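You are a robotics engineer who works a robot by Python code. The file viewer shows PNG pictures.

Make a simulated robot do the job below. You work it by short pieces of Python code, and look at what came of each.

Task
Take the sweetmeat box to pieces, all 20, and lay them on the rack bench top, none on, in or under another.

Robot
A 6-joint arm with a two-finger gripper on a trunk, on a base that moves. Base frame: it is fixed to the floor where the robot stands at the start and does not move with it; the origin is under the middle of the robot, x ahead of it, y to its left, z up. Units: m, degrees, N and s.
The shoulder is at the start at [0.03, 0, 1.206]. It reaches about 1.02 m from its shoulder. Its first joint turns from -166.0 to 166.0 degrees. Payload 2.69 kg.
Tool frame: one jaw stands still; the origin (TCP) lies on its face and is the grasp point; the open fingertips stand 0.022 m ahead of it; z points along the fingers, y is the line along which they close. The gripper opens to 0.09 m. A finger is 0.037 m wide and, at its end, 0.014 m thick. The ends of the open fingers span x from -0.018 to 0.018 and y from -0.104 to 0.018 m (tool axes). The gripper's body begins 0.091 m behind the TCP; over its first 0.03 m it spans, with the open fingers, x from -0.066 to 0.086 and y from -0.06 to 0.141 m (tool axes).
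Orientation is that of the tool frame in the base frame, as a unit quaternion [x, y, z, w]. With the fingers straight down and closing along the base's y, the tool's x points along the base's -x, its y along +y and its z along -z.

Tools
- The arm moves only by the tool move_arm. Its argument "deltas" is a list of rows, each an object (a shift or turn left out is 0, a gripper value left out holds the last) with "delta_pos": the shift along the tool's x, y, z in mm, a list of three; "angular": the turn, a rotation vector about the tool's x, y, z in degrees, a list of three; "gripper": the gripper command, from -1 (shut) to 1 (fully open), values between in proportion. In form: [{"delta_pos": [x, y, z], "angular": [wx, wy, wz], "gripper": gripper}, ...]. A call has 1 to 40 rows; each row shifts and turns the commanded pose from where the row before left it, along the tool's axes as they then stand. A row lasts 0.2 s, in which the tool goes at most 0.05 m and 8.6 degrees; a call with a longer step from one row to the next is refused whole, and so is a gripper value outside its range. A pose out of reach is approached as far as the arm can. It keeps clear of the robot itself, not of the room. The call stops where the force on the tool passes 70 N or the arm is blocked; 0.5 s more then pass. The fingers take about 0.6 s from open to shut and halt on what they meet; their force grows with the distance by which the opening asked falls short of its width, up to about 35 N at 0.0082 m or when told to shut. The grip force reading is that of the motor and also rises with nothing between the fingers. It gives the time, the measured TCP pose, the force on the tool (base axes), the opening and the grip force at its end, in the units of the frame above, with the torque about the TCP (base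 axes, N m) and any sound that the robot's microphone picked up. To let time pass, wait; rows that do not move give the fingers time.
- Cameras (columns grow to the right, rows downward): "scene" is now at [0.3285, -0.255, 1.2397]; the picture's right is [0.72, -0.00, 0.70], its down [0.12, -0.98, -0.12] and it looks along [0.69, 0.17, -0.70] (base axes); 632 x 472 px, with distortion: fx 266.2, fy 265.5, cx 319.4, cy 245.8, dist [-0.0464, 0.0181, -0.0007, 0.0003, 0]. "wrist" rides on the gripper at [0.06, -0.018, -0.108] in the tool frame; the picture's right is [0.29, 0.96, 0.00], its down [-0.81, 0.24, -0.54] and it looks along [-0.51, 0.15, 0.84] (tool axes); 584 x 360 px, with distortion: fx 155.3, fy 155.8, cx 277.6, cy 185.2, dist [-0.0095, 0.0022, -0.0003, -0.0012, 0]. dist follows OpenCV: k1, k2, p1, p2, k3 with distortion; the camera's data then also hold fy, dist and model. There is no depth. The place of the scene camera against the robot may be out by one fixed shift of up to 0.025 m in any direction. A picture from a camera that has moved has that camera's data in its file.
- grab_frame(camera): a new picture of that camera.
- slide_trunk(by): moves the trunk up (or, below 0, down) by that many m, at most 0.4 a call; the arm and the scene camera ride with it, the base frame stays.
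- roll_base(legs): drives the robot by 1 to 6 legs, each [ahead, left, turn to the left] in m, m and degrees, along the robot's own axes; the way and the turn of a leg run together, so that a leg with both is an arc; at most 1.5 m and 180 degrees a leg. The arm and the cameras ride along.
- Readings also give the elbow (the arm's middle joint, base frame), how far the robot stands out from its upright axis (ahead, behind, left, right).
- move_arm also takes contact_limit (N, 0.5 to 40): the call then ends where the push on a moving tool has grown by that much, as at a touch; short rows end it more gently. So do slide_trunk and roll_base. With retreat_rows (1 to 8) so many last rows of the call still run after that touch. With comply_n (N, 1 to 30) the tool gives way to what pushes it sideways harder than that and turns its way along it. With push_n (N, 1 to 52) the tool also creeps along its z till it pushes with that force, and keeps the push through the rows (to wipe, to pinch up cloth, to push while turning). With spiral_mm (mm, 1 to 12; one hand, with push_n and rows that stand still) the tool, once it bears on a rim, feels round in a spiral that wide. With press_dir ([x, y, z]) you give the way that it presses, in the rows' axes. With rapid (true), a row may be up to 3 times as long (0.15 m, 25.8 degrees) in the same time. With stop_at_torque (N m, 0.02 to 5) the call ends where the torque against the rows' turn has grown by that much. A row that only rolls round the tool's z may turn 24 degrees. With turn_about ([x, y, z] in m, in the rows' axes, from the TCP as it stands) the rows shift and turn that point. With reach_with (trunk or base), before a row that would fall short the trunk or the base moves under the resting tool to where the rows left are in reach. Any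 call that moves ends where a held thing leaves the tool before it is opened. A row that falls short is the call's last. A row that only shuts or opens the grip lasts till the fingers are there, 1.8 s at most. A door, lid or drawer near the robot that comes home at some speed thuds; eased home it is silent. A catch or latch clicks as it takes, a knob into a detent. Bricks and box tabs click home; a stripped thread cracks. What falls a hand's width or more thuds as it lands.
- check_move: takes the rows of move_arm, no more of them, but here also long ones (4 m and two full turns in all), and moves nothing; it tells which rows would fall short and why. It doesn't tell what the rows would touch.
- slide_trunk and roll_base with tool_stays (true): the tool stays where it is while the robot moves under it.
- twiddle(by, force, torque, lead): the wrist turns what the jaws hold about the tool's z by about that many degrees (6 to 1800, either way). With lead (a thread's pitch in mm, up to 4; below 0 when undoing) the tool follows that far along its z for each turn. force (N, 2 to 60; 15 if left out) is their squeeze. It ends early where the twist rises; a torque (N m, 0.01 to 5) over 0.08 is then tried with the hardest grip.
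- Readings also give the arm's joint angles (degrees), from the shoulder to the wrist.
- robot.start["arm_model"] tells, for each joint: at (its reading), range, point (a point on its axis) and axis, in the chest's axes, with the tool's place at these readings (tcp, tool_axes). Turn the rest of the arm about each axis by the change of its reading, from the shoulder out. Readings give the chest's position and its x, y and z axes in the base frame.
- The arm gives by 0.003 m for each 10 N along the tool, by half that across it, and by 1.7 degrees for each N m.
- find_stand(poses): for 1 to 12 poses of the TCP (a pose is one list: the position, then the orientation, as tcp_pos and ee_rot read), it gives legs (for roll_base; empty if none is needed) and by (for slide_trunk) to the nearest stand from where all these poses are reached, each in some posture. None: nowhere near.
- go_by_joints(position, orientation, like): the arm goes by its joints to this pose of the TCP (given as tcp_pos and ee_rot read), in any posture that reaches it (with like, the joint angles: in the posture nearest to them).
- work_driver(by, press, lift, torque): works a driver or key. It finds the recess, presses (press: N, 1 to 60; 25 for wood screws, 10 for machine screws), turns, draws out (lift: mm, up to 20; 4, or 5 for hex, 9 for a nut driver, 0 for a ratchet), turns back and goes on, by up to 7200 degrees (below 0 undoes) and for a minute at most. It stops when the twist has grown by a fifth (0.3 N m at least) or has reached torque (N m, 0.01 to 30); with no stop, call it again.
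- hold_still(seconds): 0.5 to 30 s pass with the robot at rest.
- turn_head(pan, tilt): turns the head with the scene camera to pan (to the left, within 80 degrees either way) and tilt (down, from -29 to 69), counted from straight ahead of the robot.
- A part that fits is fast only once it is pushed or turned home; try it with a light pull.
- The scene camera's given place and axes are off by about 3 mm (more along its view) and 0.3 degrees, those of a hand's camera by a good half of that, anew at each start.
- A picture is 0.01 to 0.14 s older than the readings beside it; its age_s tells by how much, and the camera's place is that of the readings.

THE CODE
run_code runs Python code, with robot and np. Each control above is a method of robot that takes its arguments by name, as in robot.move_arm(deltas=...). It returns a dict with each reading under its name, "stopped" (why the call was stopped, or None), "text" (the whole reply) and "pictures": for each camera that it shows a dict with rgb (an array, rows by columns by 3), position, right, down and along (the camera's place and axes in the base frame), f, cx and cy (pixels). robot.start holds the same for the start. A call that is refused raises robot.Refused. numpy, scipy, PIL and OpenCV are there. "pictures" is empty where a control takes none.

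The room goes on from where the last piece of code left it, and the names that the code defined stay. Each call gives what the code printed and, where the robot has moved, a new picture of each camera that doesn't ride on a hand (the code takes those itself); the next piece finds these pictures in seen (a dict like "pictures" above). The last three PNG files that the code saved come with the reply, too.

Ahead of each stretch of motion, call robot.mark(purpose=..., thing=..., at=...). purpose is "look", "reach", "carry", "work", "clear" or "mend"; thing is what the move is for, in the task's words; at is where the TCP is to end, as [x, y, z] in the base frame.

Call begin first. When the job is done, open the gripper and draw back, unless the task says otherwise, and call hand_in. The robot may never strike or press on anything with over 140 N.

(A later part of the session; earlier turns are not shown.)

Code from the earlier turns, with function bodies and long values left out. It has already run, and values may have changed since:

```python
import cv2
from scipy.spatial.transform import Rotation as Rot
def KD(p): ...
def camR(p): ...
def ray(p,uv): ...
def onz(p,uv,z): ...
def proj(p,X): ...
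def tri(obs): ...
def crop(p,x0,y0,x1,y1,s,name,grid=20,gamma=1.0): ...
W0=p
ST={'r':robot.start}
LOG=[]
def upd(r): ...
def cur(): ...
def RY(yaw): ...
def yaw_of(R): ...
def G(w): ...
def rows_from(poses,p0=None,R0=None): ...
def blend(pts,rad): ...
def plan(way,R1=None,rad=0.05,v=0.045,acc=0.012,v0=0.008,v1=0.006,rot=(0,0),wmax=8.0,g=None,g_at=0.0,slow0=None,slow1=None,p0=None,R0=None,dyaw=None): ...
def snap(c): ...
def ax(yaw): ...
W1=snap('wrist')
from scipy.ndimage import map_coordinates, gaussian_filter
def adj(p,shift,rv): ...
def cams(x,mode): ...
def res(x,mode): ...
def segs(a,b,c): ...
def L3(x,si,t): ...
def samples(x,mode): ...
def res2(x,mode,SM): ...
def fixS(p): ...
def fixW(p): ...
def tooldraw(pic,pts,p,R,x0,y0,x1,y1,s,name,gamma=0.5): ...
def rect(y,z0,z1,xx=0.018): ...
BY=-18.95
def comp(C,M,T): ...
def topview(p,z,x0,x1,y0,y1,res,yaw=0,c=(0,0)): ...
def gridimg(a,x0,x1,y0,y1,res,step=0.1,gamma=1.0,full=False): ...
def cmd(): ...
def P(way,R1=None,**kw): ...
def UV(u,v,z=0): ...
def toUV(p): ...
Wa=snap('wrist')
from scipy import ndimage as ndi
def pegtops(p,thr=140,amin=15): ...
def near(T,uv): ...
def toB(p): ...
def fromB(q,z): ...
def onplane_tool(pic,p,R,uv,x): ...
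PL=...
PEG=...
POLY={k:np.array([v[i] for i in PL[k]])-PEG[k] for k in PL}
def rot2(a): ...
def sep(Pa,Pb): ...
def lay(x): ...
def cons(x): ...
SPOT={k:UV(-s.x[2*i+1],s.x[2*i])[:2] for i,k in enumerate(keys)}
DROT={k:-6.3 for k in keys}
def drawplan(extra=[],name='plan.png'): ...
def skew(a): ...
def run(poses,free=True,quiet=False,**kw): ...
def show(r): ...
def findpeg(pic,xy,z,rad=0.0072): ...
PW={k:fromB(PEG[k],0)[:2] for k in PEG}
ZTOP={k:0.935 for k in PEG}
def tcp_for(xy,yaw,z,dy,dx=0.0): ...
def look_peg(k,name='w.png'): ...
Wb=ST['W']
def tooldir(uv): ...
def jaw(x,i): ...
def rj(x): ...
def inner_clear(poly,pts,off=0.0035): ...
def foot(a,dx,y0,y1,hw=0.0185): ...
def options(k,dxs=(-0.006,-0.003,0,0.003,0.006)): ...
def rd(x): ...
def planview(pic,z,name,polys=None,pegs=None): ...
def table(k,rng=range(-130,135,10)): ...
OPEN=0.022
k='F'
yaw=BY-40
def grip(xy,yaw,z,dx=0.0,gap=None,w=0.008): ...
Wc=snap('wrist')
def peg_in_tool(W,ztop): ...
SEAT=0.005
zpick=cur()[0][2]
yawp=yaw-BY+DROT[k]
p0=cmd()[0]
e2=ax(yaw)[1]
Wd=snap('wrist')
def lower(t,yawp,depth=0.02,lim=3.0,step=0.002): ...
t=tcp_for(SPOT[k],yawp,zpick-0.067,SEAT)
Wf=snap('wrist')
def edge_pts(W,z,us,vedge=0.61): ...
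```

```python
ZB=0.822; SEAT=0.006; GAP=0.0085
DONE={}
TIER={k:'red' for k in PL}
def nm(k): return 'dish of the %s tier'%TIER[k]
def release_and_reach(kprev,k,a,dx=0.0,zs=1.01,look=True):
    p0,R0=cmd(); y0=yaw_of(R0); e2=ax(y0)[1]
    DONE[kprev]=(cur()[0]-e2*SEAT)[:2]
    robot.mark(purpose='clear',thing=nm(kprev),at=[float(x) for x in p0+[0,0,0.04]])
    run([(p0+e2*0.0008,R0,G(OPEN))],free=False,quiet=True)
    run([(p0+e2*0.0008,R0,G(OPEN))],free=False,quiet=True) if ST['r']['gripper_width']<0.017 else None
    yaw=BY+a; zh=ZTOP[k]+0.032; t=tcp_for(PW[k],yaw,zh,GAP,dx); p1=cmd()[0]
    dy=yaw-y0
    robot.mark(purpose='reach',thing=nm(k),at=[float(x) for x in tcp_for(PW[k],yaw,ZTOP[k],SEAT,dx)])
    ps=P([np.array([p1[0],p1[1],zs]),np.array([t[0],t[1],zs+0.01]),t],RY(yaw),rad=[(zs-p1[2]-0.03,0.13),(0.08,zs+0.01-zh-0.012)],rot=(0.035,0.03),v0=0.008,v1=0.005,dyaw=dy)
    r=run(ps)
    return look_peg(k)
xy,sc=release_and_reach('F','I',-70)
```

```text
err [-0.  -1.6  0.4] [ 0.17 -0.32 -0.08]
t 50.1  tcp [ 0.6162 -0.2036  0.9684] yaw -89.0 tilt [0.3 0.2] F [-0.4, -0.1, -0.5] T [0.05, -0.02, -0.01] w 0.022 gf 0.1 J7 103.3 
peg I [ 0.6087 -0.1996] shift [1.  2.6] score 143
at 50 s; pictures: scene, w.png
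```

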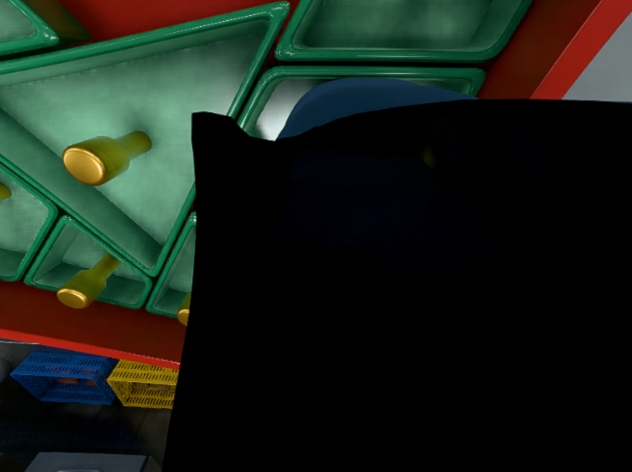

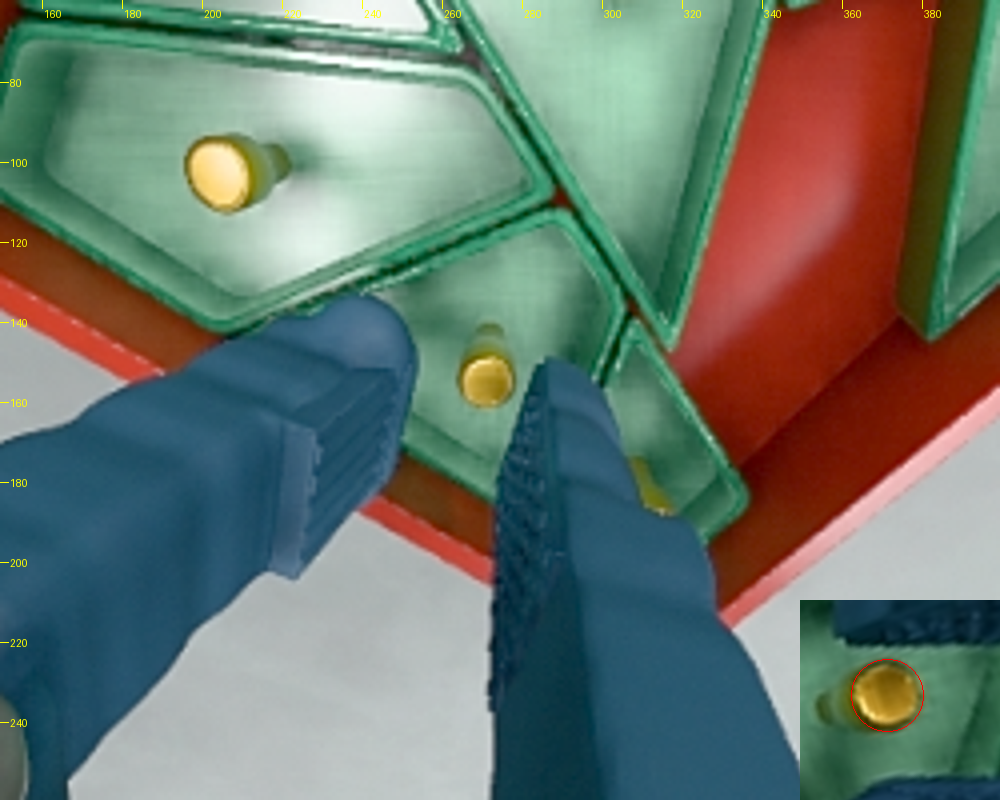

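```python
def grip(k,xy,a,dx=0.0,dz=-0.0005,w=0.008):
    yaw=BY+a; z=ZTOP[k]+dz
    xy=xy+ax(yaw)[0][:2]*0.001
    t=tcp_for(xy,yaw,z,GAP,dx); p0=cmd()[0]
    r=run(P([t+[0,0,(p0[2]-z)*0.65],t],RY(yaw),rad=0.008,v=0.007,v0=0.005,v1=0.003,slow1=(0.009,0.003)),contact_limit=3.5)
    if r['stopped']:
        z=cur()[0][2]+0.0002
        if z>ZTOP[k]+0.0065: print('too high'); return False
    t2=tcp_for(xy,yaw,z,SEAT,dx)
    r=run([(t2,RY(yaw),G(0.017)),(t2,RY(yaw),G(w))],free=False)
    ST['Wg']=snap('wrist'); crop(ST['Wg'],190,110,340,230,5,'g.png',gamma=0.7)
    ST['zpick']=cur()[0][2]; ST['a']=a; ST['dx']=dx
    return 0.0095<r['gripper_width']<0.0155 and r['grip_force']>8
ok=grip('I',xy,-70); print(ok)
```

```text
err [-1.1 -3.5 -0.5] [ 0.17 -0.32 -0.08]
t 52.2  tcp [ 0.6161 -0.2039  0.935 ] yaw -89.0 tilt [0.3 0.2] F [0.4, 0.4, 0.7] T [-0.03, 0.01, 0.03] w 0.022 gf 0.1 J7 103.6 
   err [-0.5  0.5 -0.3] [ 0.08 -0.4  -0.08]
t 52.8  tcp [ 0.6142 -0.2     0.9352] yaw -89.0 tilt [0.4 0.1] F [-0.5, 0.1, 1.4] T [0.03, -0.08, 0.01] w 0.0123 gf 13.3 J7 103.9 
True
at 53 s; pictures: scene, g.png
```

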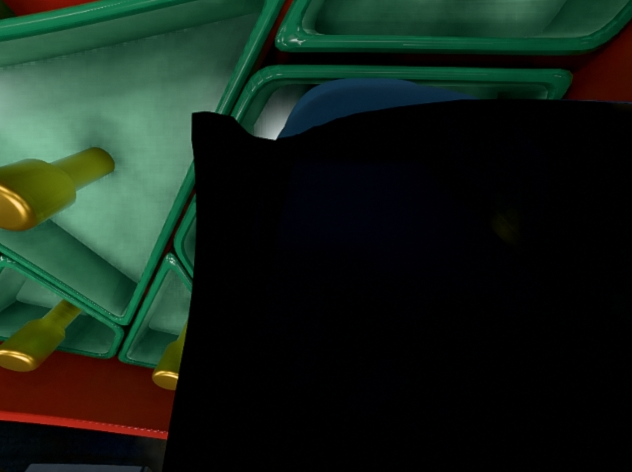

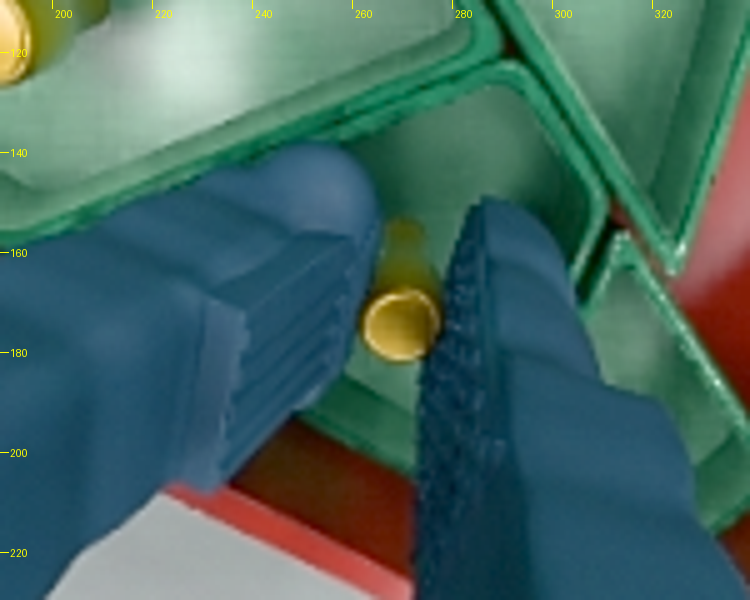

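```python
DROP={'red':0.0744}; ZRIM={'red':0.9455}
def carry(k,clear=None):
    a=ST['a']; yawp=a+DROT[k]; zp=ST['zpick']; p0=cmd()[0]; y0=yaw_of(cmd()[1])
    t=tcp_for(SPOT[k],yawp,zp-DROP[TIER[k]],SEAT,ST['dx'])
    robot.mark(purpose='carry',thing=nm(k),at=[float(x) for x in t])
    zs=zp+0.098; dy=(yawp-y0+180)%360-180
    L=np.linalg.norm((t-p0)[:2]); top2=np.array([t[0],t[1],zs-(0.005 if TIER[k]=='red' else 0)])
    ps=P([np.array([p0[0],p0[1],zs]),top2,t+[0,0,0.009]],RY(yawp),rad=[(0.036,0.07),(min(0.12,0.3*L),top2[2]-t[2]-0.009-0.04)],rot=(0.07,0.05),v0=0.004,slow0=(0.025,0.014),v1=0.004,dyaw=dy)
    r=run(ps)
    if r['stopped'] or r['gripper_width']<0.0095: print('LOST or stopped'); return False
    r=lower(t,yawp,depth=0.007); print('drop %.4f'%(zp-cur()[0][2]))
    ST['Wp']=snap('wrist'); crop(ST['Wp'],60,0,560,300,2,'p.png',gamma=0.7)
    return bool(r['stopped']) and abs(zp-cur()[0][2]-DROP[TIER[k]])<0.005
ok=carry('I'); print(ok)
if ok: xy,sc=release_and_reach('I','J',-90,dx=0.0025)
```

```text
err [-2.1  0.2 -1.1] [ 0.14  0.18 -0.3 ]
t 58.0  tcp [ 0.5154 -0.7657  0.8687] yaw -76.6 tilt [-0.2  0.1] F [0.4, 0.4, -0.5] T [-0.02, 0.0, 0.01] w 0.0119 gf 18.9 J7 34.5 
t 59.8 | STOP stopped in row 6: the force on the tool changed by as much as was aske tcp [ 0.5182 -0.7645  0.8614] yaw -76.6 tilt [-0.2  0.1] F [0.0, 0.6, -0.4] T [-0.01, -0.03, 0.01] w 0.0119 gf 18.6 J7 34.7 
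drop 0.0738
True
   err [ 0.2  0.3 -2.2] [-0.03 -0.16 -0.17]
t 65.4  tcp [ 0.6716 -0.234   0.9658] yaw -109.1 tilt [ 0.2 -0. ] F [0.7, 0.1, -0.3] T [-0.01, 0.01, 0.01] w 0.0224 gf 0.1 J7 119.6 
peg J [ 0.666  -0.2272] shift [1.8 2. ] score 166
at 65 s; pictures: scene, p.png, w.png
```

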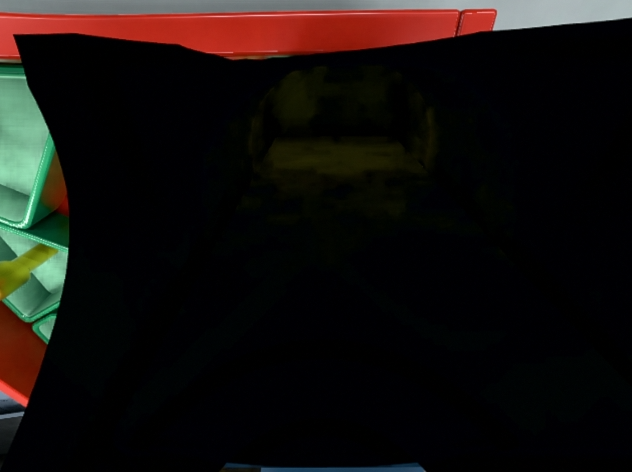

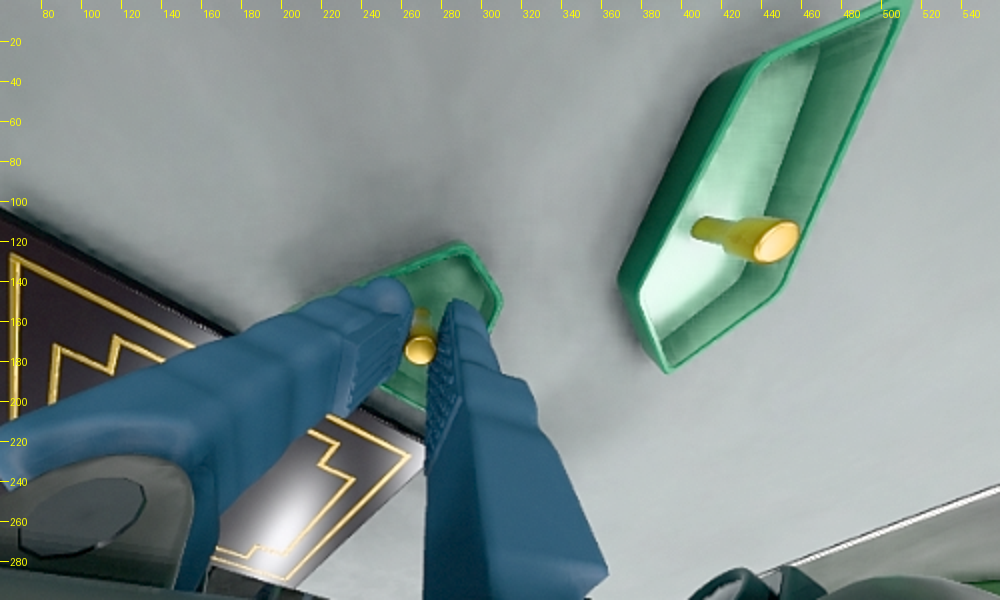

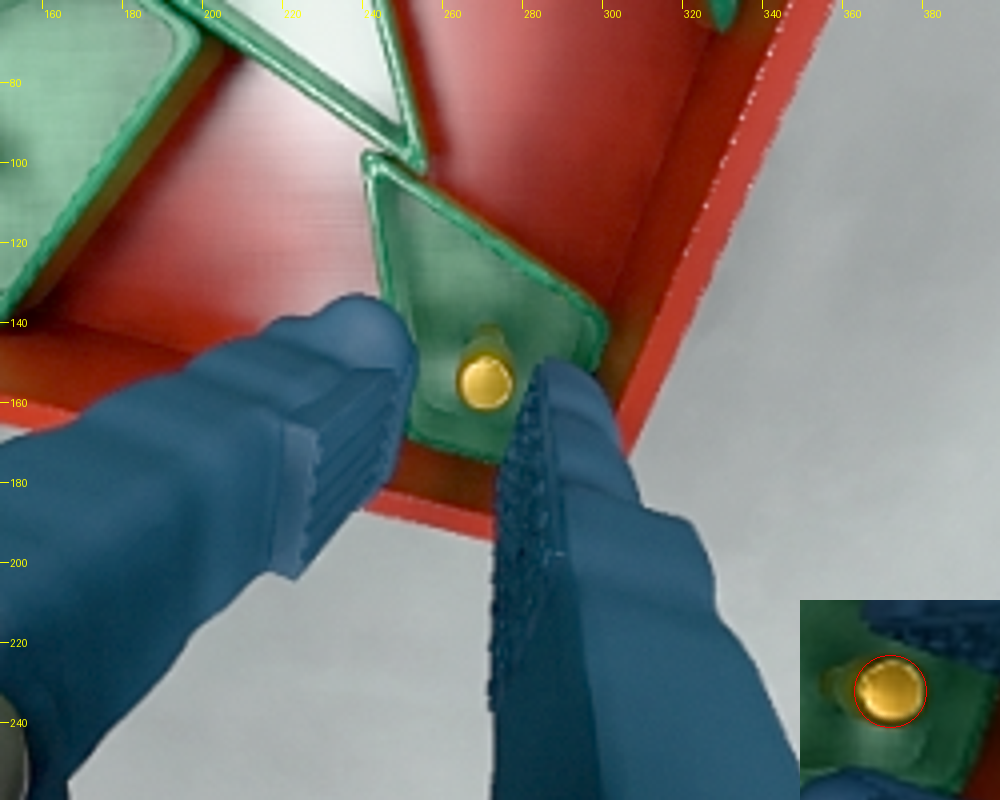

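```python
ok=grip('J',xy,-90,dx=0.0025); print(ok)
if ok: ok=carry('J'); print(ok)
if ok: xy,sc=release_and_reach('J','H',-120)
```

```text
err [-0.4  0.8  1.3] [-0.03 -0.16 -0.11]
t 67.3  tcp [ 0.6725 -0.2325  0.9368] yaw -109.1 tilt [ 0.2 -0. ] F [0.3, -1.0, -0.2] T [-0.01, 0.0, 0.02] w 0.0224 gf 0.1 J7 119.7 
   err [-0.1  0.7  1.8] [-0.28 -0.2  -0.27]
t 68.6  tcp [ 0.6704 -0.2318  0.9373] yaw -109.2 tilt [ 0.2 -0.3] F [0.0, -0.3, 2.9] T [-0.03, -0.08, -0.01] w 0.012 gf 17.3 J7 120.1 
True
   err [0.2 0.4 1. ] [ 0.01  0.16 -0.19]
t 74.0  tcp [ 0.6131 -0.785   0.8729] yaw -96.5 tilt [-0.2  0. ] F [-0.7, -0.7, 0.2] T [0.03, -0.01, 0.0] w 0.012 gf 17.0 J7 58.4 
t 75.9 | STOP stopped in row 7: the force on the tool changed by as much as was aske tcp [ 0.6127 -0.7858  0.8629] yaw -96.5 tilt [-0.2  0. ] F [0.3, 0.5, -0.7] T [-0.02, -0.02, -0.02] w 0.012 gf 17.2 J7 58.4 
drop 0.0744
True
   err [ 0.9 -1.9  2.3] [ 0.17  0.19 -0.09]
t 81.8  tcp [ 0.5504 -0.1839  0.9703] yaw -139.0 tilt [-0.2  0.2] F [-0.3, 0.2, 0.2] T [0.03, 0.02, 0.01] w 0.022 gf 0.1 J7 156.8 
peg H [ 0.5467 -0.1738] shift [2.8 1.8] score 163
at 82 s; pictures: scene, g.png, p.png, w.png
```

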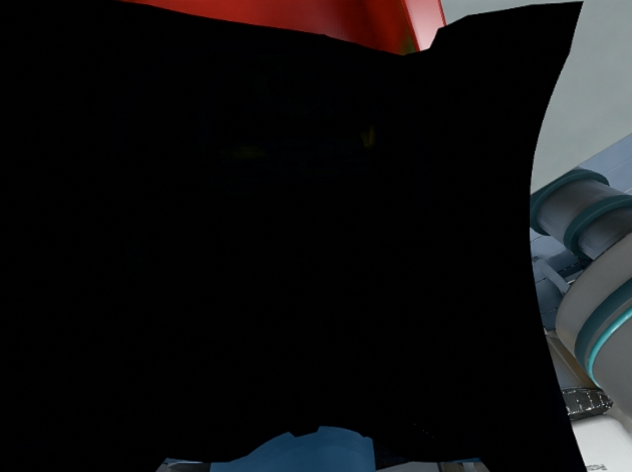

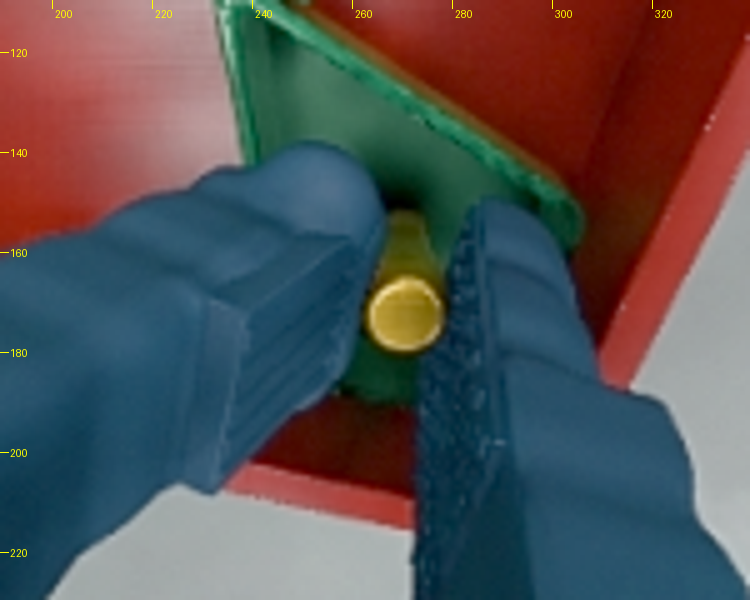

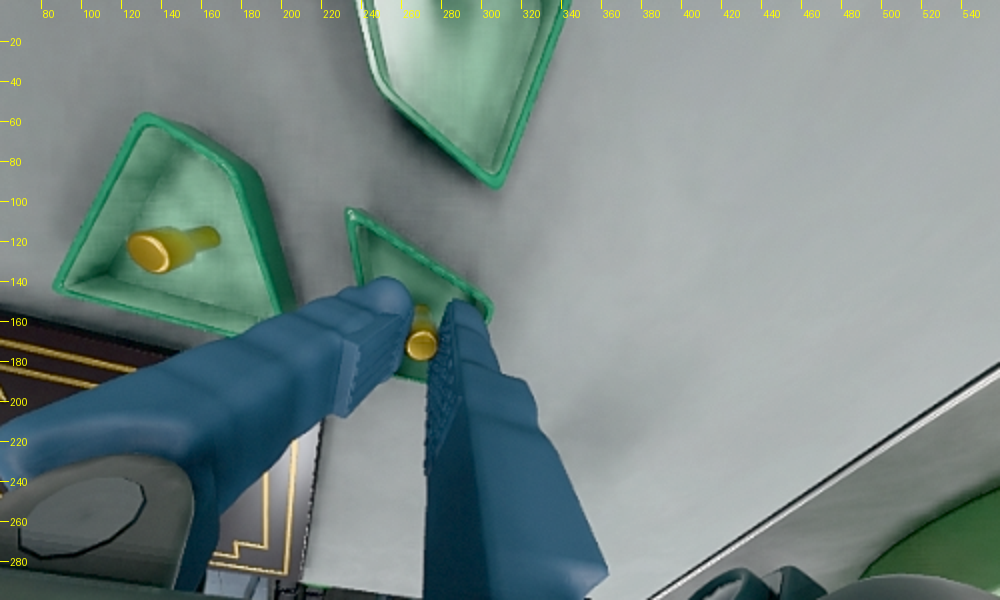

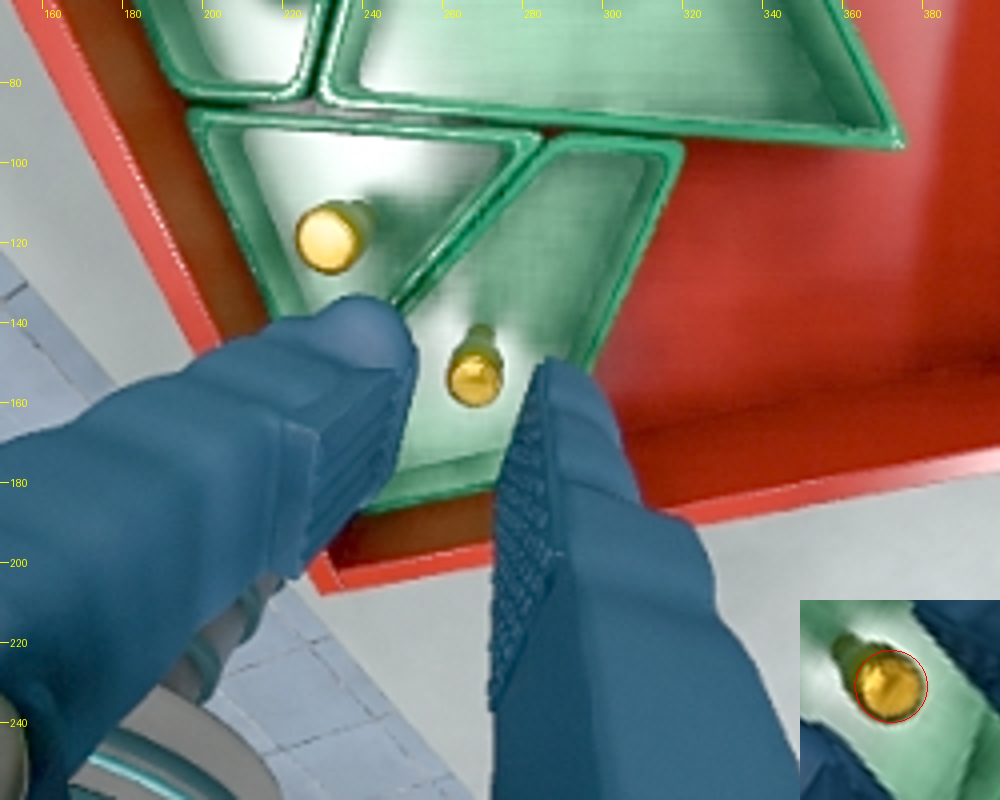

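```python
ok=grip('H',xy,-120); print(ok)
if ok: ok=carry('H'); print(ok)
if ok: xy,sc=release_and_reach('H','A',-92)
```

```text
t 83.7 | STOP stopped in row 6: the force on the tool changed by as much as was aske tcp [ 0.5513 -0.1793  0.9434] yaw -139.0 tilt [-0.1  0.3] F [0.3, -0.7, 1.8] T [0.07, 0.04, -0.02] w 0.022 gf 0.1 J7 156.9 
too high
False
at 84 s; pictures: scene
```

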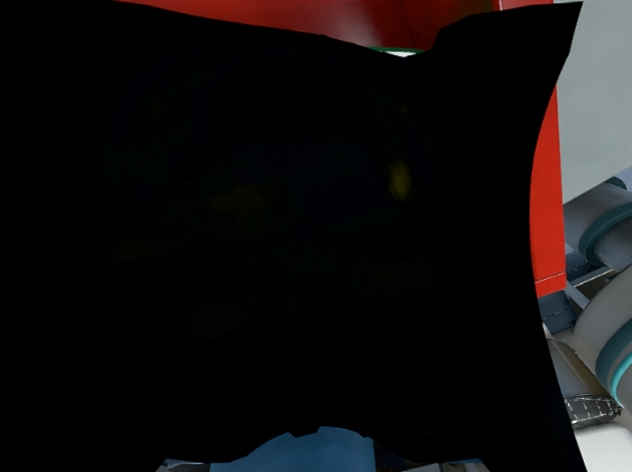

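```python
print(LOG[-1])
W=snap('wrist'); w_=fixW(W)
crop(W,130,60,380,260,5,'w.png',gamma=0.7)
xy3,sc,_,_=findpeg(w_,xy,0.936); p,R=cur(); print(xy3,xy3-xy,R.inv().apply(np.r_[xy3,0.936]-p))
print(toB(p), toB(xy3[None]))
print('rim',toB(onz(w_,[(200,120),(225,190)],0.9455)))
```

```text
t: 83.7
tcp_pos: [0.5513, -0.1793, 0.9434]
ee_rot: [0.937, 0.35, 0.0, -0.003]
wrist_force: [0.3, -0.7, 1.8]
torque: [0.07, 0.04, -0.02]
gripper_width: 0.022
grip_force: 0.1
joint angles: [-18.6, 41.1, 0.0, 108.2, 0.6, 30.6, 156.9]
elbow: [0.3357, -0.2527, 1.486]
joints allow a turn about the tool's z of: [10.0, -330.0]
trunk travel left (down, up): [-0.275, 0.265]
robot x, y, heading: [0.0234, -0.346, 0.1]
stands out: [0.632, 0.27, 0.27, 0.27]
chest position: [0.0269, -0.3458, 1.2056]
chest axes: [[1.0, -0.0016, -0.0031], [0.0016, 1.0, -0.0009], [0.0031, 0.0009, 1.0]]
head pan, tilt: [0.0, 35.1]
stopped in row 6: the force on the tool changed by as much as was asked; the commanded pose now lies on the row's line, as far along as the tool got
[ 0.5481 -0.1724] [0.0014 0.0014] [ 0.0021 -0.0073  0.0074]
[[-0.0477 -0.0651]] [[-0.053  -0.0596]]
rim [[-0.0853 -0.0097]
 [-0.0914 -0.0647]]
at 84 s; pictures: w.png
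```

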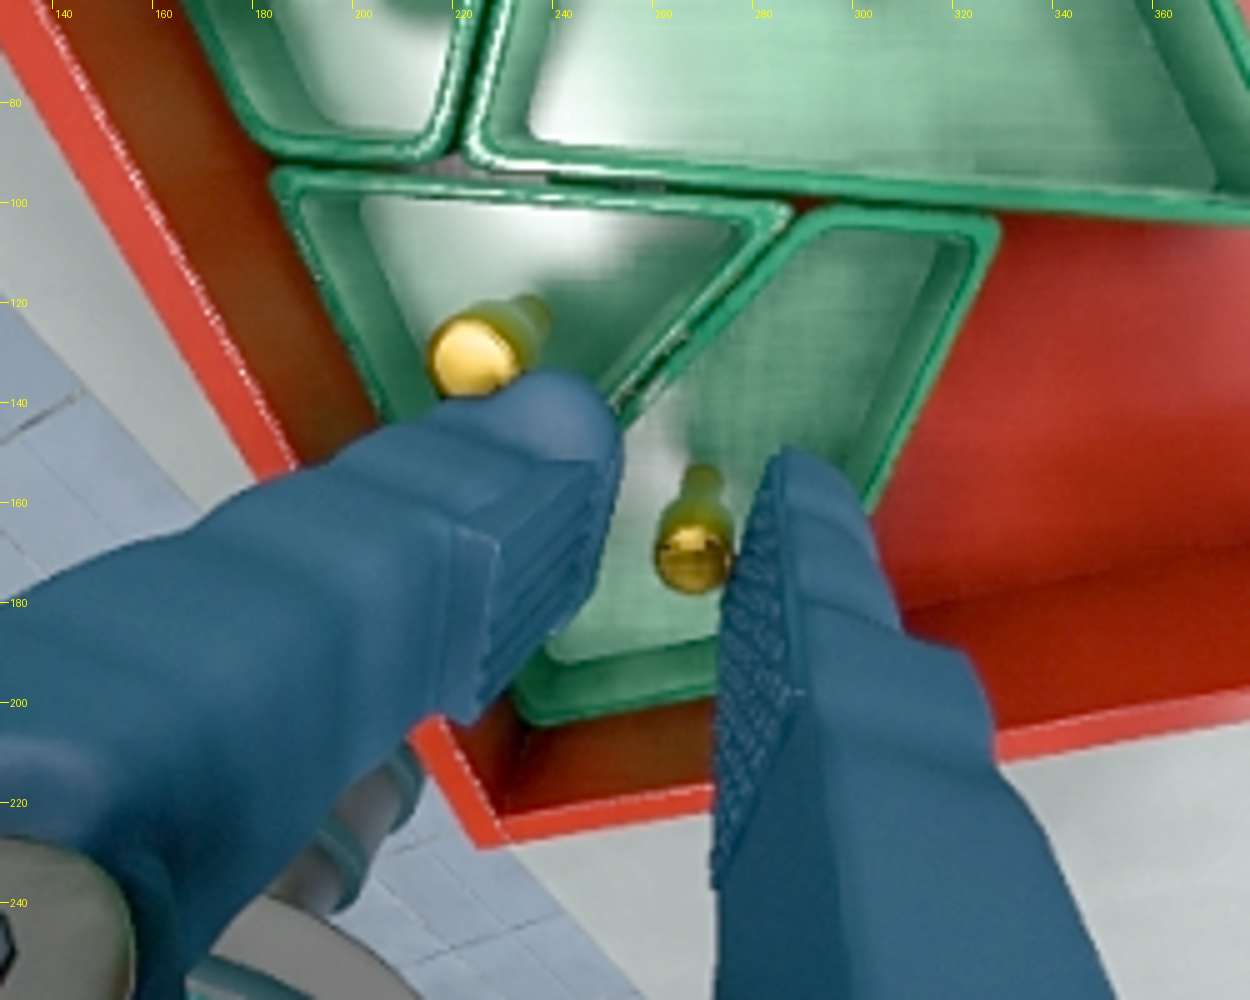

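```python
k='H'; a=-120; yaw=BY+a
xyh=xy+ax(yaw)[0][:2]*0.0015
robot.mark(purpose='mend',thing=nm(k),at=[float(x) for x in tcp_for(xyh,yaw,0.9355,SEAT)])
p0=cmd()[0]
ps=[(p0+[0,0,0.001],RY(yaw),G(0.0165)),(tcp_for(xyh,yaw,p0[2]+0.001,0.0078),RY(yaw),None)]+[(tcp_for(xyh,yaw,z,0.0078),RY(yaw),None) for z in (0.942,0.9395,0.9375,0.9355)]
r=run(ps,contact_limit=4)
if cur()[0][2]<0.941:
    t2=tcp_for(xyh,yaw,cur()[0][2] if r['stopped'] else 0.9355,SEAT)
    r=run([(t2,RY(yaw),G(0.008))],free=False)
    ST['zpick']=cur()[0][2]; ST['a']=a; ST['dx']=0
W=snap('wrist'); crop(W,130,60,380,260,4,'w.png',gamma=0.7)
def options(k,left,dxs=(-0.005,-0.0025,0,0.0025,0.005),op=0.021):
    out=[]; oth=np.array([PEG[j]-PEG[k] for j in left if j!=k]).reshape(-1,2)
    for a in range(-180,180,5):
        for dx in dxs:
            c1=inner_clear(POLY[k],foot(a,dx,0.008,0.0225))
            w1=0.105-np.abs(foot(a,dx,0.008,0.027)+PEG[k]).max()
            w2=0.105-np.abs(foot(a,dx,-0.016,0.0085-op-0.026)+PEG[k]).max()
            q=oth@rot2(a); ddx=np.maximum(np.abs(q[:,0]-dx)-0.0185,0); ddy=np.maximum(np.maximum(q[:,1]-0.027,0.0085-op-0.024-q[:,1]),0)
            c2=(np.hypot(ddx,ddy)-0.007).min() if len(oth) else 0.1
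            out.append((min(c1,w1,w2,c2-0.002),a,dx,c1,w1,w2,c2))
    return sorted(out,reverse=True)
def table(k,left,rng=range(-130,135,10),thr=-0.003):
    o=options(k,left); s_=''
    for a in rng:
        q=max([q for q in o if q[1]==a],key=lambda q:q[0]-0.15*abs(q[2]))
        if q[0]>thr: s_+=' [%d dx%+.1f d%.0f wF%.0f wM%.0f p%.0f]'%(a,q[2]*1000,q[3]*1000,q[4]*1000,q[5]*1000,q[6]*1000)
    print(k,s_)
for j in 'AEBCGD': table(j,'ABCDEG',thr=-0.003 if j in 'AEBC' else -0.008)
```

```text
t 85.2 | STOP stopped in row 5: the force on the tool changed by as much as was aske tcp [ 0.5499 -0.1786  0.9433] yaw -139.0 tilt [ 0.  -0.1] F [0.8, -0.2, -0.4] T [-0.03, 0.0, 0.0] w 0.0168 gf 0.0 J7 158.1 
A  [-110 dx+5.0 d3 wF15 wM-1 p26] [-100 dx+2.5 d2 wF10 wM2 p27] [-90 dx+0.0 d3 wF6 wM6 p26] [-80 dx+2.5 d1 wF4 wM4 p18] [-70 dx+5.0 d1 wF3 wM4 p10] [-60 dx+5.0 d-2 wF-1 wM4 p6] [0 dx+0.0 d-1 wF-2 wM26 p9] [60 dx-5.0 d-2 wF-1 wM21 p26] [70 dx-5.0 d0 wF3 wM17 p26] [80 dx-2.5 d-0 wF4 wM12 p27] [90 dx+0.0 d0 wF6 wM6 p26] [100 dx+0.0 d-1 wF8 wM-0 p21]
E  [-130 dx+0.0 d2 wF83 wM51 p27] [-120 dx+2.5 d2 wF82 wM48 p27] [-110 dx+5.0 d2 wF82 wM48 p30] [-100 dx+5.0 d1 wF80 wM50 p28] [-90 dx+5.0 d1 wF78 wM54 p27] [-80 dx+5.0 d2 wF74 wM52 p29] [-70 dx+5.0 d3 wF70 wM51 p30] [-60 dx+0.0 d4 wF62 wM49 p30] [-50 dx-5.0 d3 wF56 wM47 p30] [-40 dx-5.0 d1 wF56 wM49 p30] [-30 dx-5.0 d1 wF57 wM52 p27] [-20 dx-5.0 d1 wF58 wM57 p28] [-10 dx-5.0 d3 wF61 wM62 p31] [0 dx-5.0 d5 wF65 wM69 p36] [10 dx-5.0 d7 wF63 wM72 p37] [20 dx-5.0 d8 wF61 wM74 p34] [30 dx-2.5 d11 wF60 wM74 p34] [40 dx-2.5 d13 wF59 wM75 p33] [50 dx-2.5 d14 wF58 wM77 p34] [60 dx+0.0 d13 wF59 wM75 p37] [70 dx+0.0 d12 wF60 wM75 p40] [80 dx+2.5 d10 wF63 wM74 p40] [90 dx+2.5 d8 wF65 wM71 p37] [100 dx+5.0 d7 wF61 wM62 p29] [110 dx+5.0 d5 wF59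 wM56 p24] [120 dx+5.0 d4 wF57 wM52 p23] [130 dx+5.0 d3 wF56 wM49 p24]
B  [-10 dx+5.0 d-1 wF-2 wM40 p27] [0 dx+0.0 d1 wF-0 wM43 p25] [10 dx-5.0 d-1 wF-2 wM40 p23] [90 dx+5.0 d-3 wF3 wM3 p15] [100 dx+2.5 d-3 wF7 wM-1 p13] [110 dx-2.5 d-2 wF14 wM-2 p11]
C  [-90 dx+0.0 d-0 wF-1 wM19 p15] [-40 dx-5.0 d-2 wF-2 wM26 p22] [-30 dx-5.0 d-1 wF1 wM22 p26] [-20 dx-2.5 d-0 wF2 wM16 p31] [-10 dx+0.0 d0 wF3 wM10 p34] [0 dx+2.5 d1 wF5 wM5 p36] [10 dx+2.5 d-1 wF7 wM-1 p33]
G  [-30 dx+5.0 d-6 wF17 wM-6 p19] [-20 dx+2.5 d-5 wF13 wM-3 p17] [-10 dx+0.0 d-6 wF8 wM0 p19] [0 dx-5.0 d-7 wF1 wM1 p21] [10 dx-5.0 d-8 wF-3 wM5 p21] [50 dx+0.0 d-8 wF-8 wM25 p17] [60 dx+2.5 d-7 wF-6 wM31 p17] [70 dx+2.5 d-5 wF-6 wM34 p22] [80 dx+5.0 d-4 wF-4 wM38 p23] [90 dx+0.0 d-1 wF-2 wM41 p29] [100 dx-5.0 d-3 wF-4 wM38 p32] [110 dx-5.0 d-4 wF-5 wM35 p33] [120 dx-5.0 d-6 wF-5 wM32 p30] [130 dx-2.5 d-7 wF-6 wM27 p23]
D  [-20 dx+5.0 d-3 wF9 wM-6 p6] [-10 dx+0.0 d-5 wF3 wM-6 p10] [0 dx-2.5 d-5 wF-2 wM-2 p11] [10 dx+0.0 d-6 wF-4 wM4 p12] [20 dx+2.5 d-8 wF-5 wM10 p10] [90 dx+0.0 d-7 wF-8 wM35 p26]
at 85 s; pictures: scene, w.png
```

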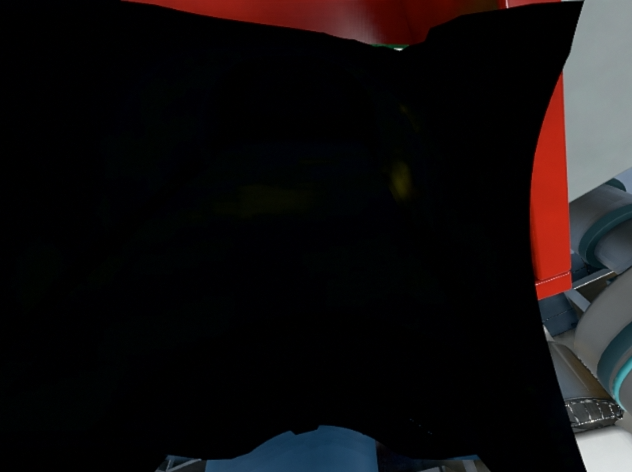

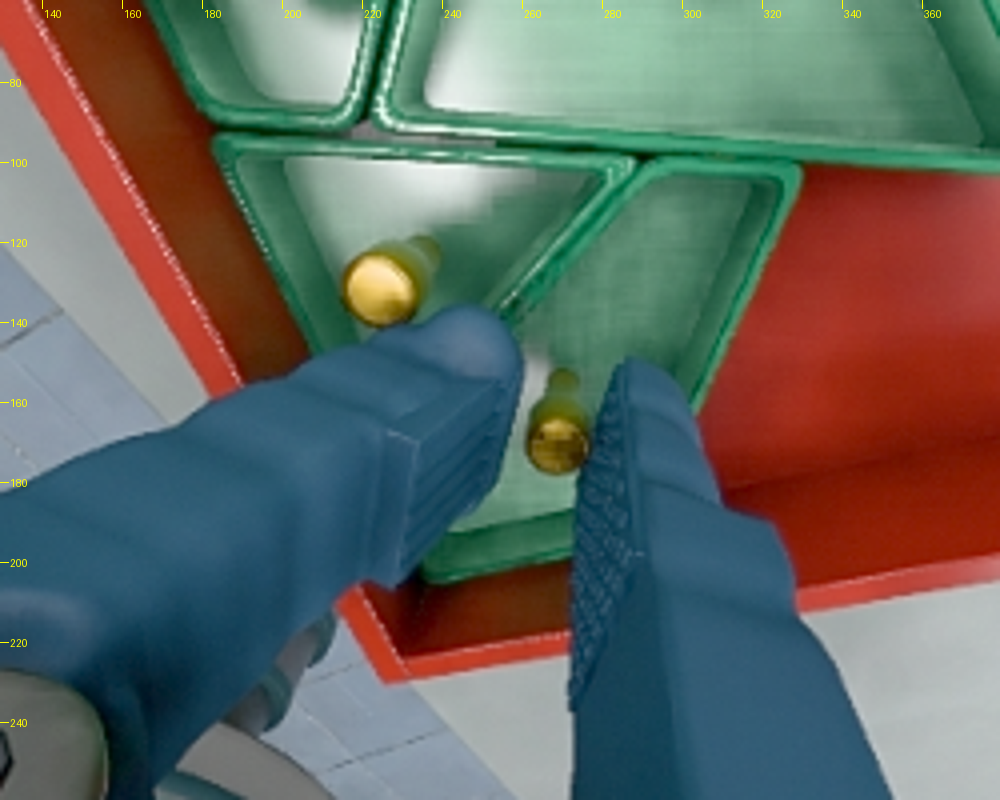

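```python
def RT(yaw,al): return RY(yaw)*Rot.from_euler('x',-al,degrees=True)
print(RT(0,10).inv().apply([0,0,1]))
```

```text
[ 0.      0.1736 -0.9848]
at 85 s; pictures: none, as the robot has not moved
```

```python
k='H'; a=-108; al=10; yaw=BY+a
W=snap('wrist'); xyh,sc,_,_=findpeg(fixW(W),xy,0.936); xyh=xyh+ax(BY-120)[0][:2]*0.0015; print(xyh,sc)
robot.mark(purpose='mend',thing=nm(k),at=[float(x) for x in tcp_for(xyh,yaw,0.939,SEAT)])
ps=[(tcp_for(xyh,BY-120+12*f,0.9445,0.0075),RT(BY-120+12*f,al*f),None) for f in (0.3,0.7,1.0)]+[(tcp_for(xyh,yaw,z,0.0075),RT(yaw,al),None) for z in (0.9425,0.9405,0.939)]
r=run(ps,contact_limit=4)
if cur()[0][2]<0.942:
    t2=tcp_for(xyh,yaw,cur()[0][2] if r['stopped'] else 0.939,SEAT)
    r=run([(t2,RT(yaw,al),G(0.008))],free=False)
    ST['zpick']=cur()[0][2]; ST['a']=a; ST['dx']=0; ST['al']=al
W=snap('wrist'); crop(W,130,60,380,260,4,'w.png',gamma=0.7)
```

```text
[ 0.5478 -0.1691] 25.3391830559758
   err [ 0.3  2.5 -2. ] [-0.16  0.05  0.12]
t 86.8  tcp [ 0.5541 -0.1712  0.937 ] yaw -126.8 tilt [ 7.9 -6.1] F [0.1, -0.2, 0.4] T [-0.02, -0.01, 0.0] w 0.0168 gf 0.1 J7 169.8 
   err [-1.5 -0.9  1.2] [ 0.3  -0.1   0.16]
t 87.7  tcp [ 0.5511 -0.1736  0.9402] yaw -126.8 tilt [ 8.1 -5.7] F [-0.8, -0.1, -1.4] T [0.01, 0.0, -0.01] w 0.0124 gf 18.5 J7 169.7
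at 88 s; pictures: scene, w.png
```

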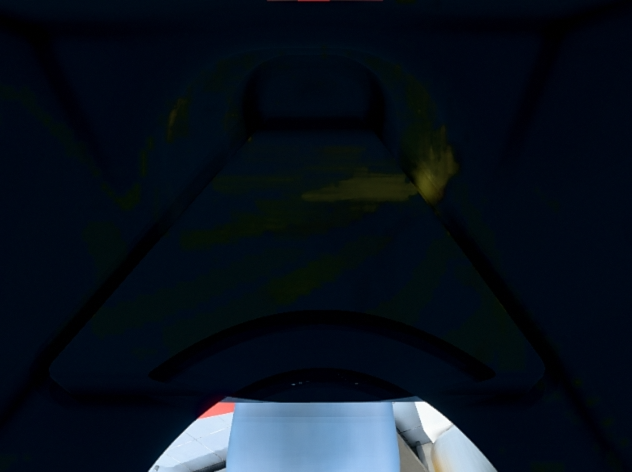

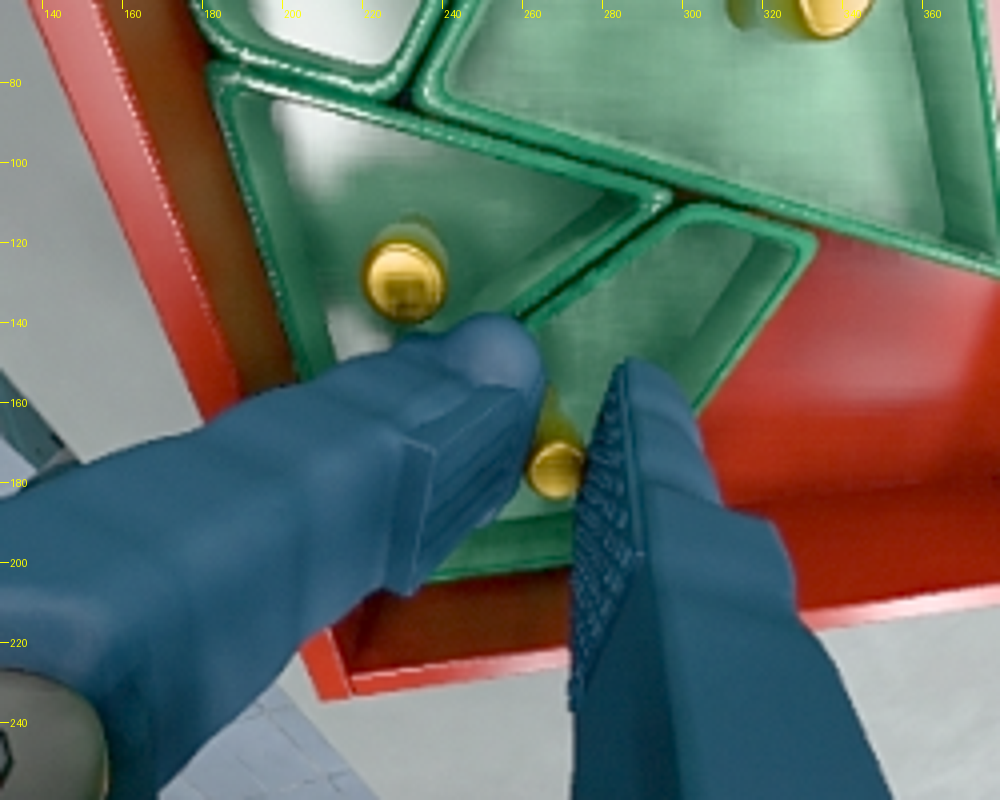

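```python
def findpeg(pic,xy,z,rad=0.0068):
    """fit the far half of the peg top's outline in a plan view at its height"""
    res_=0.0002; h=0.02
    a=topview(pic,z,-h,h,-h,h,res_,c=xy).astype(float)
    m=np.clip(((a[...,0]-a[...,2])/(a.sum(2)+30)-0.03)/0.08,0,1)*np.clip((a[...,1]/(a[...,0]+1)-0.45)/0.15,0,1)*np.clip((a[...,0]/(a[...,1]+1)-0.85)/0.15,0,1)
    m=np.maximum(m,ndi.binary_fill_holes(m>0.5))
    d=np.array(xy)-pic['position'][:2]; d/=np.linalg.norm(d)
    n=int(0.0095/res_); ii,jj=np.mgrid[-n:n+1,-n:n+1]; rr=np.hypot(ii,jj)*res_; al_=(-ii*d[0]-jj*d[1])*res_
    ker=(rr<rad)*1.0; ker/=ker.sum(); k2=((rr>rad)&(rr<rad*1.35)&(al_>-0.001))*1.0; k2/=k2.sum()
    sc=cv2.filter2D(m,-1,ker-0.6*k2,borderType=cv2.BORDER_CONSTANT); i,j=np.unravel_index(sc.argmax(),sc.shape)
    return np.array([xy[0]+h-i*res_,xy[1]+h-j*res_]),sc.max()*100,a.astype('u1'),(j,i)
for nm_,W_,c_ in (('F hover',Wb,[0.6777,-0.1569]),('H now',W,[0.5467,-0.1738])):
    print(nm_,findpeg(fixW(W_),np.array(c_),0.936)[:2])
def lower(t,R,depth=0.02,lim=3.0,step=0.002):
    p0=cmd()[0]; n=int(np.ceil((p0[2]-(t[2]-depth))/step))
    ps=[(np.array([t[0],t[1],p0[2]-step*(i+1)]),R,None) for i in range(n)]
    return run(ps,contact_limit=lim)
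def carry(k):
    a=ST['a']; al=ST.get('al',0); yawp=a+DROT[k]; zp=ST['zpick']; p0=cmd()[0]; y0=BY+a
    t=tcp_for(SPOT[k],yawp,zp-DROP[TIER[k]],SEAT,ST['dx'])
    robot.mark(purpose='carry',thing=nm(k),at=[float(x) for x in t])
    zs=zp+0.098; dy=yawp-y0
    L=np.linalg.norm((t-p0)[:2]); top2=np.array([t[0],t[1],zs-(0.005 if TIER[k]=='red' else 0)])
    ps=P([np.array([p0[0],p0[1],zs]),top2,t+[0,0,0.009]],RT(yawp,al),rad=[(0.036,0.07),(min(0.12,0.3*L),top2[2]-t[2]-0.009-0.04)],rot=(0.07,0.05),v0=0.004,slow0=(0.025,0.014),v1=0.004,dyaw=dy)
    r=run(ps)
    if r['stopped'] or r['gripper_width']<0.0095: print('LOST or stopped'); return False
    r=lower(t,RT(yawp,al),depth=0.007); print('drop %.4f'%(zp-cur()[0][2]))
    ST['Wp']=snap('wrist'); crop(ST['Wp'],60,0,560,300,2,'p.png',gamma=0.7); ST['yawp']=yawp
    return bool(r['stopped']) and abs(zp-cur()[0][2]-DROP[TIER[k]])<0.005
def release(kprev):
    p0,R0=cmd(); e1,e2=ax(ST['yawp'])
    DONE[kprev]=(cur()[0]-e2*SEAT-e1*ST['dx'])[:2]
    robot.mark(purpose='clear',thing=nm(kprev),at=[float(x) for x in p0+[0,0,0.04]])
    r=run([(p0+e2*0.0008,R0,G(OPEN))],free=False,quiet=True)
    if r['gripper_width']<0.017: run([(p0+e2*0.0008,R0,G(OPEN))],free=False,quiet=True)
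def reach(k,a,dx=0.0,al=0,zs=1.01):
    yaw=BY+a; zh=ZTOP[k]+0.034; t=tcp_for(PW[k],yaw,zh,GAP,dx); p1=cmd()[0]
    dy=yaw-ST['yawp']; L=np.linalg.norm((t-p1)[:2])
    robot.mark(purpose='reach',thing=nm(k),at=[float(x) for x in tcp_for(PW[k],yaw,ZTOP[k],SEAT,dx)])
    ps=P([np.array([p1[0],p1[1],zs]),np.array([t[0],t[1],zs+0.01]),t],RT(yaw,al),rad=[(zs-p1[2]-0.03,min(0.13,0.35*L)),(min(0.08,0.3*L),zs+0.01-zh-0.012)],rot=(0.035,0.025),v0=0.008,v1=0.005,dyaw=dy)
    r=run(ps); ST['next']=(k,a,dx,al)
    ST['xy'],sc=look_peg(k); return sc
def grip(w=0.008):
    k,a,dx,al=ST['next']; yaw=BY+a; z=ZTOP[k]+(0.002 if al else -0.0005); R=RT(yaw,al)
    xy=ST['xy']+ax(yaw)[0][:2]*0.001
    t=tcp_for(xy,yaw,z,GAP,dx); p0=cmd()[0]
    r=run(P([t+[0,0,(p0[2]-z)*0.65],t],R,rad=0.008,v=0.007,v0=0.005,v1=0.003,slow1=(0.009,0.003)),contact_limit=3.5)
    if r['stopped']:
        z=cur()[0][2]+0.0002
        if z>ZTOP[k]+0.003+0.0004*al:
            print('too high'); ST['Wg']=snap('wrist'); crop(ST['Wg'],130,60,380,260,4,'g.png',gamma=0.7); return False
    t2=tcp_for(xy,yaw,z,SEAT,dx)
    r=run([(t2,R,G(0.017)),(t2,R,G(w))],free=False)
    ST['Wg']=snap('wrist'); crop(ST['Wg'],190,110,340,230,4,'g.png',gamma=0.7)
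    ST['zpick']=cur()[0][2]; ST['a']=a; ST['dx']=dx; ST['al']=al
    return 0.0105<r['gripper_width']<0.0155 and r['grip_force']>8
OPEN=0.021
ST['dx']=-0.003
ok=carry('H'); print(ok)
if ok: release('H'); reach('A',-90,0.0,6)
```

```text
F hover (array([ 0.6779, -0.1567]), np.float64(97.45442978490735))
H now (array([ 0.5459, -0.1716]), np.float64(92.7513404858224))
   err [-2.1 -0.1  1.2] [-0.18 -0.09 -0.15]
t 93.1  tcp [ 0.4087 -0.7508  0.876 ] yaw -114.4 tilt [ 9.2 -4.3] F [0.4, 0.0, -0.9] T [0.01, 0.04, -0.03] w 0.0124 gf 18.2 J7 43.5 
t 95.1 | STOP stopped in row 7: the force on the tool changed by as much as was aske tcp [ 0.412  -0.7491  0.8659] yaw -114.5 tilt [ 9.1 -4.2] F [0.3, 0.5, -0.8] T [-0.03, -0.01, 0.05] w 0.0124 gf 18.7 J7 42.5 
drop 0.0743
True
   err [-1.1 -0.5 -0.3] [-0.16 -0.06 -0.05]
t 101.2  tcp [ 0.5933 -0.0407  0.9697] yaw -109.0 tilt [ 5.7 -2.1] F [0.2, -0.7, 0.3] T [-0.02, 0.02, 0.0] w 0.0213 gf 0.0 J7 146.1 
peg A [ 0.5892 -0.0357] shift [2.8 1.8] score 98
at 101 s; pictures: scene, p.png, w.png
```

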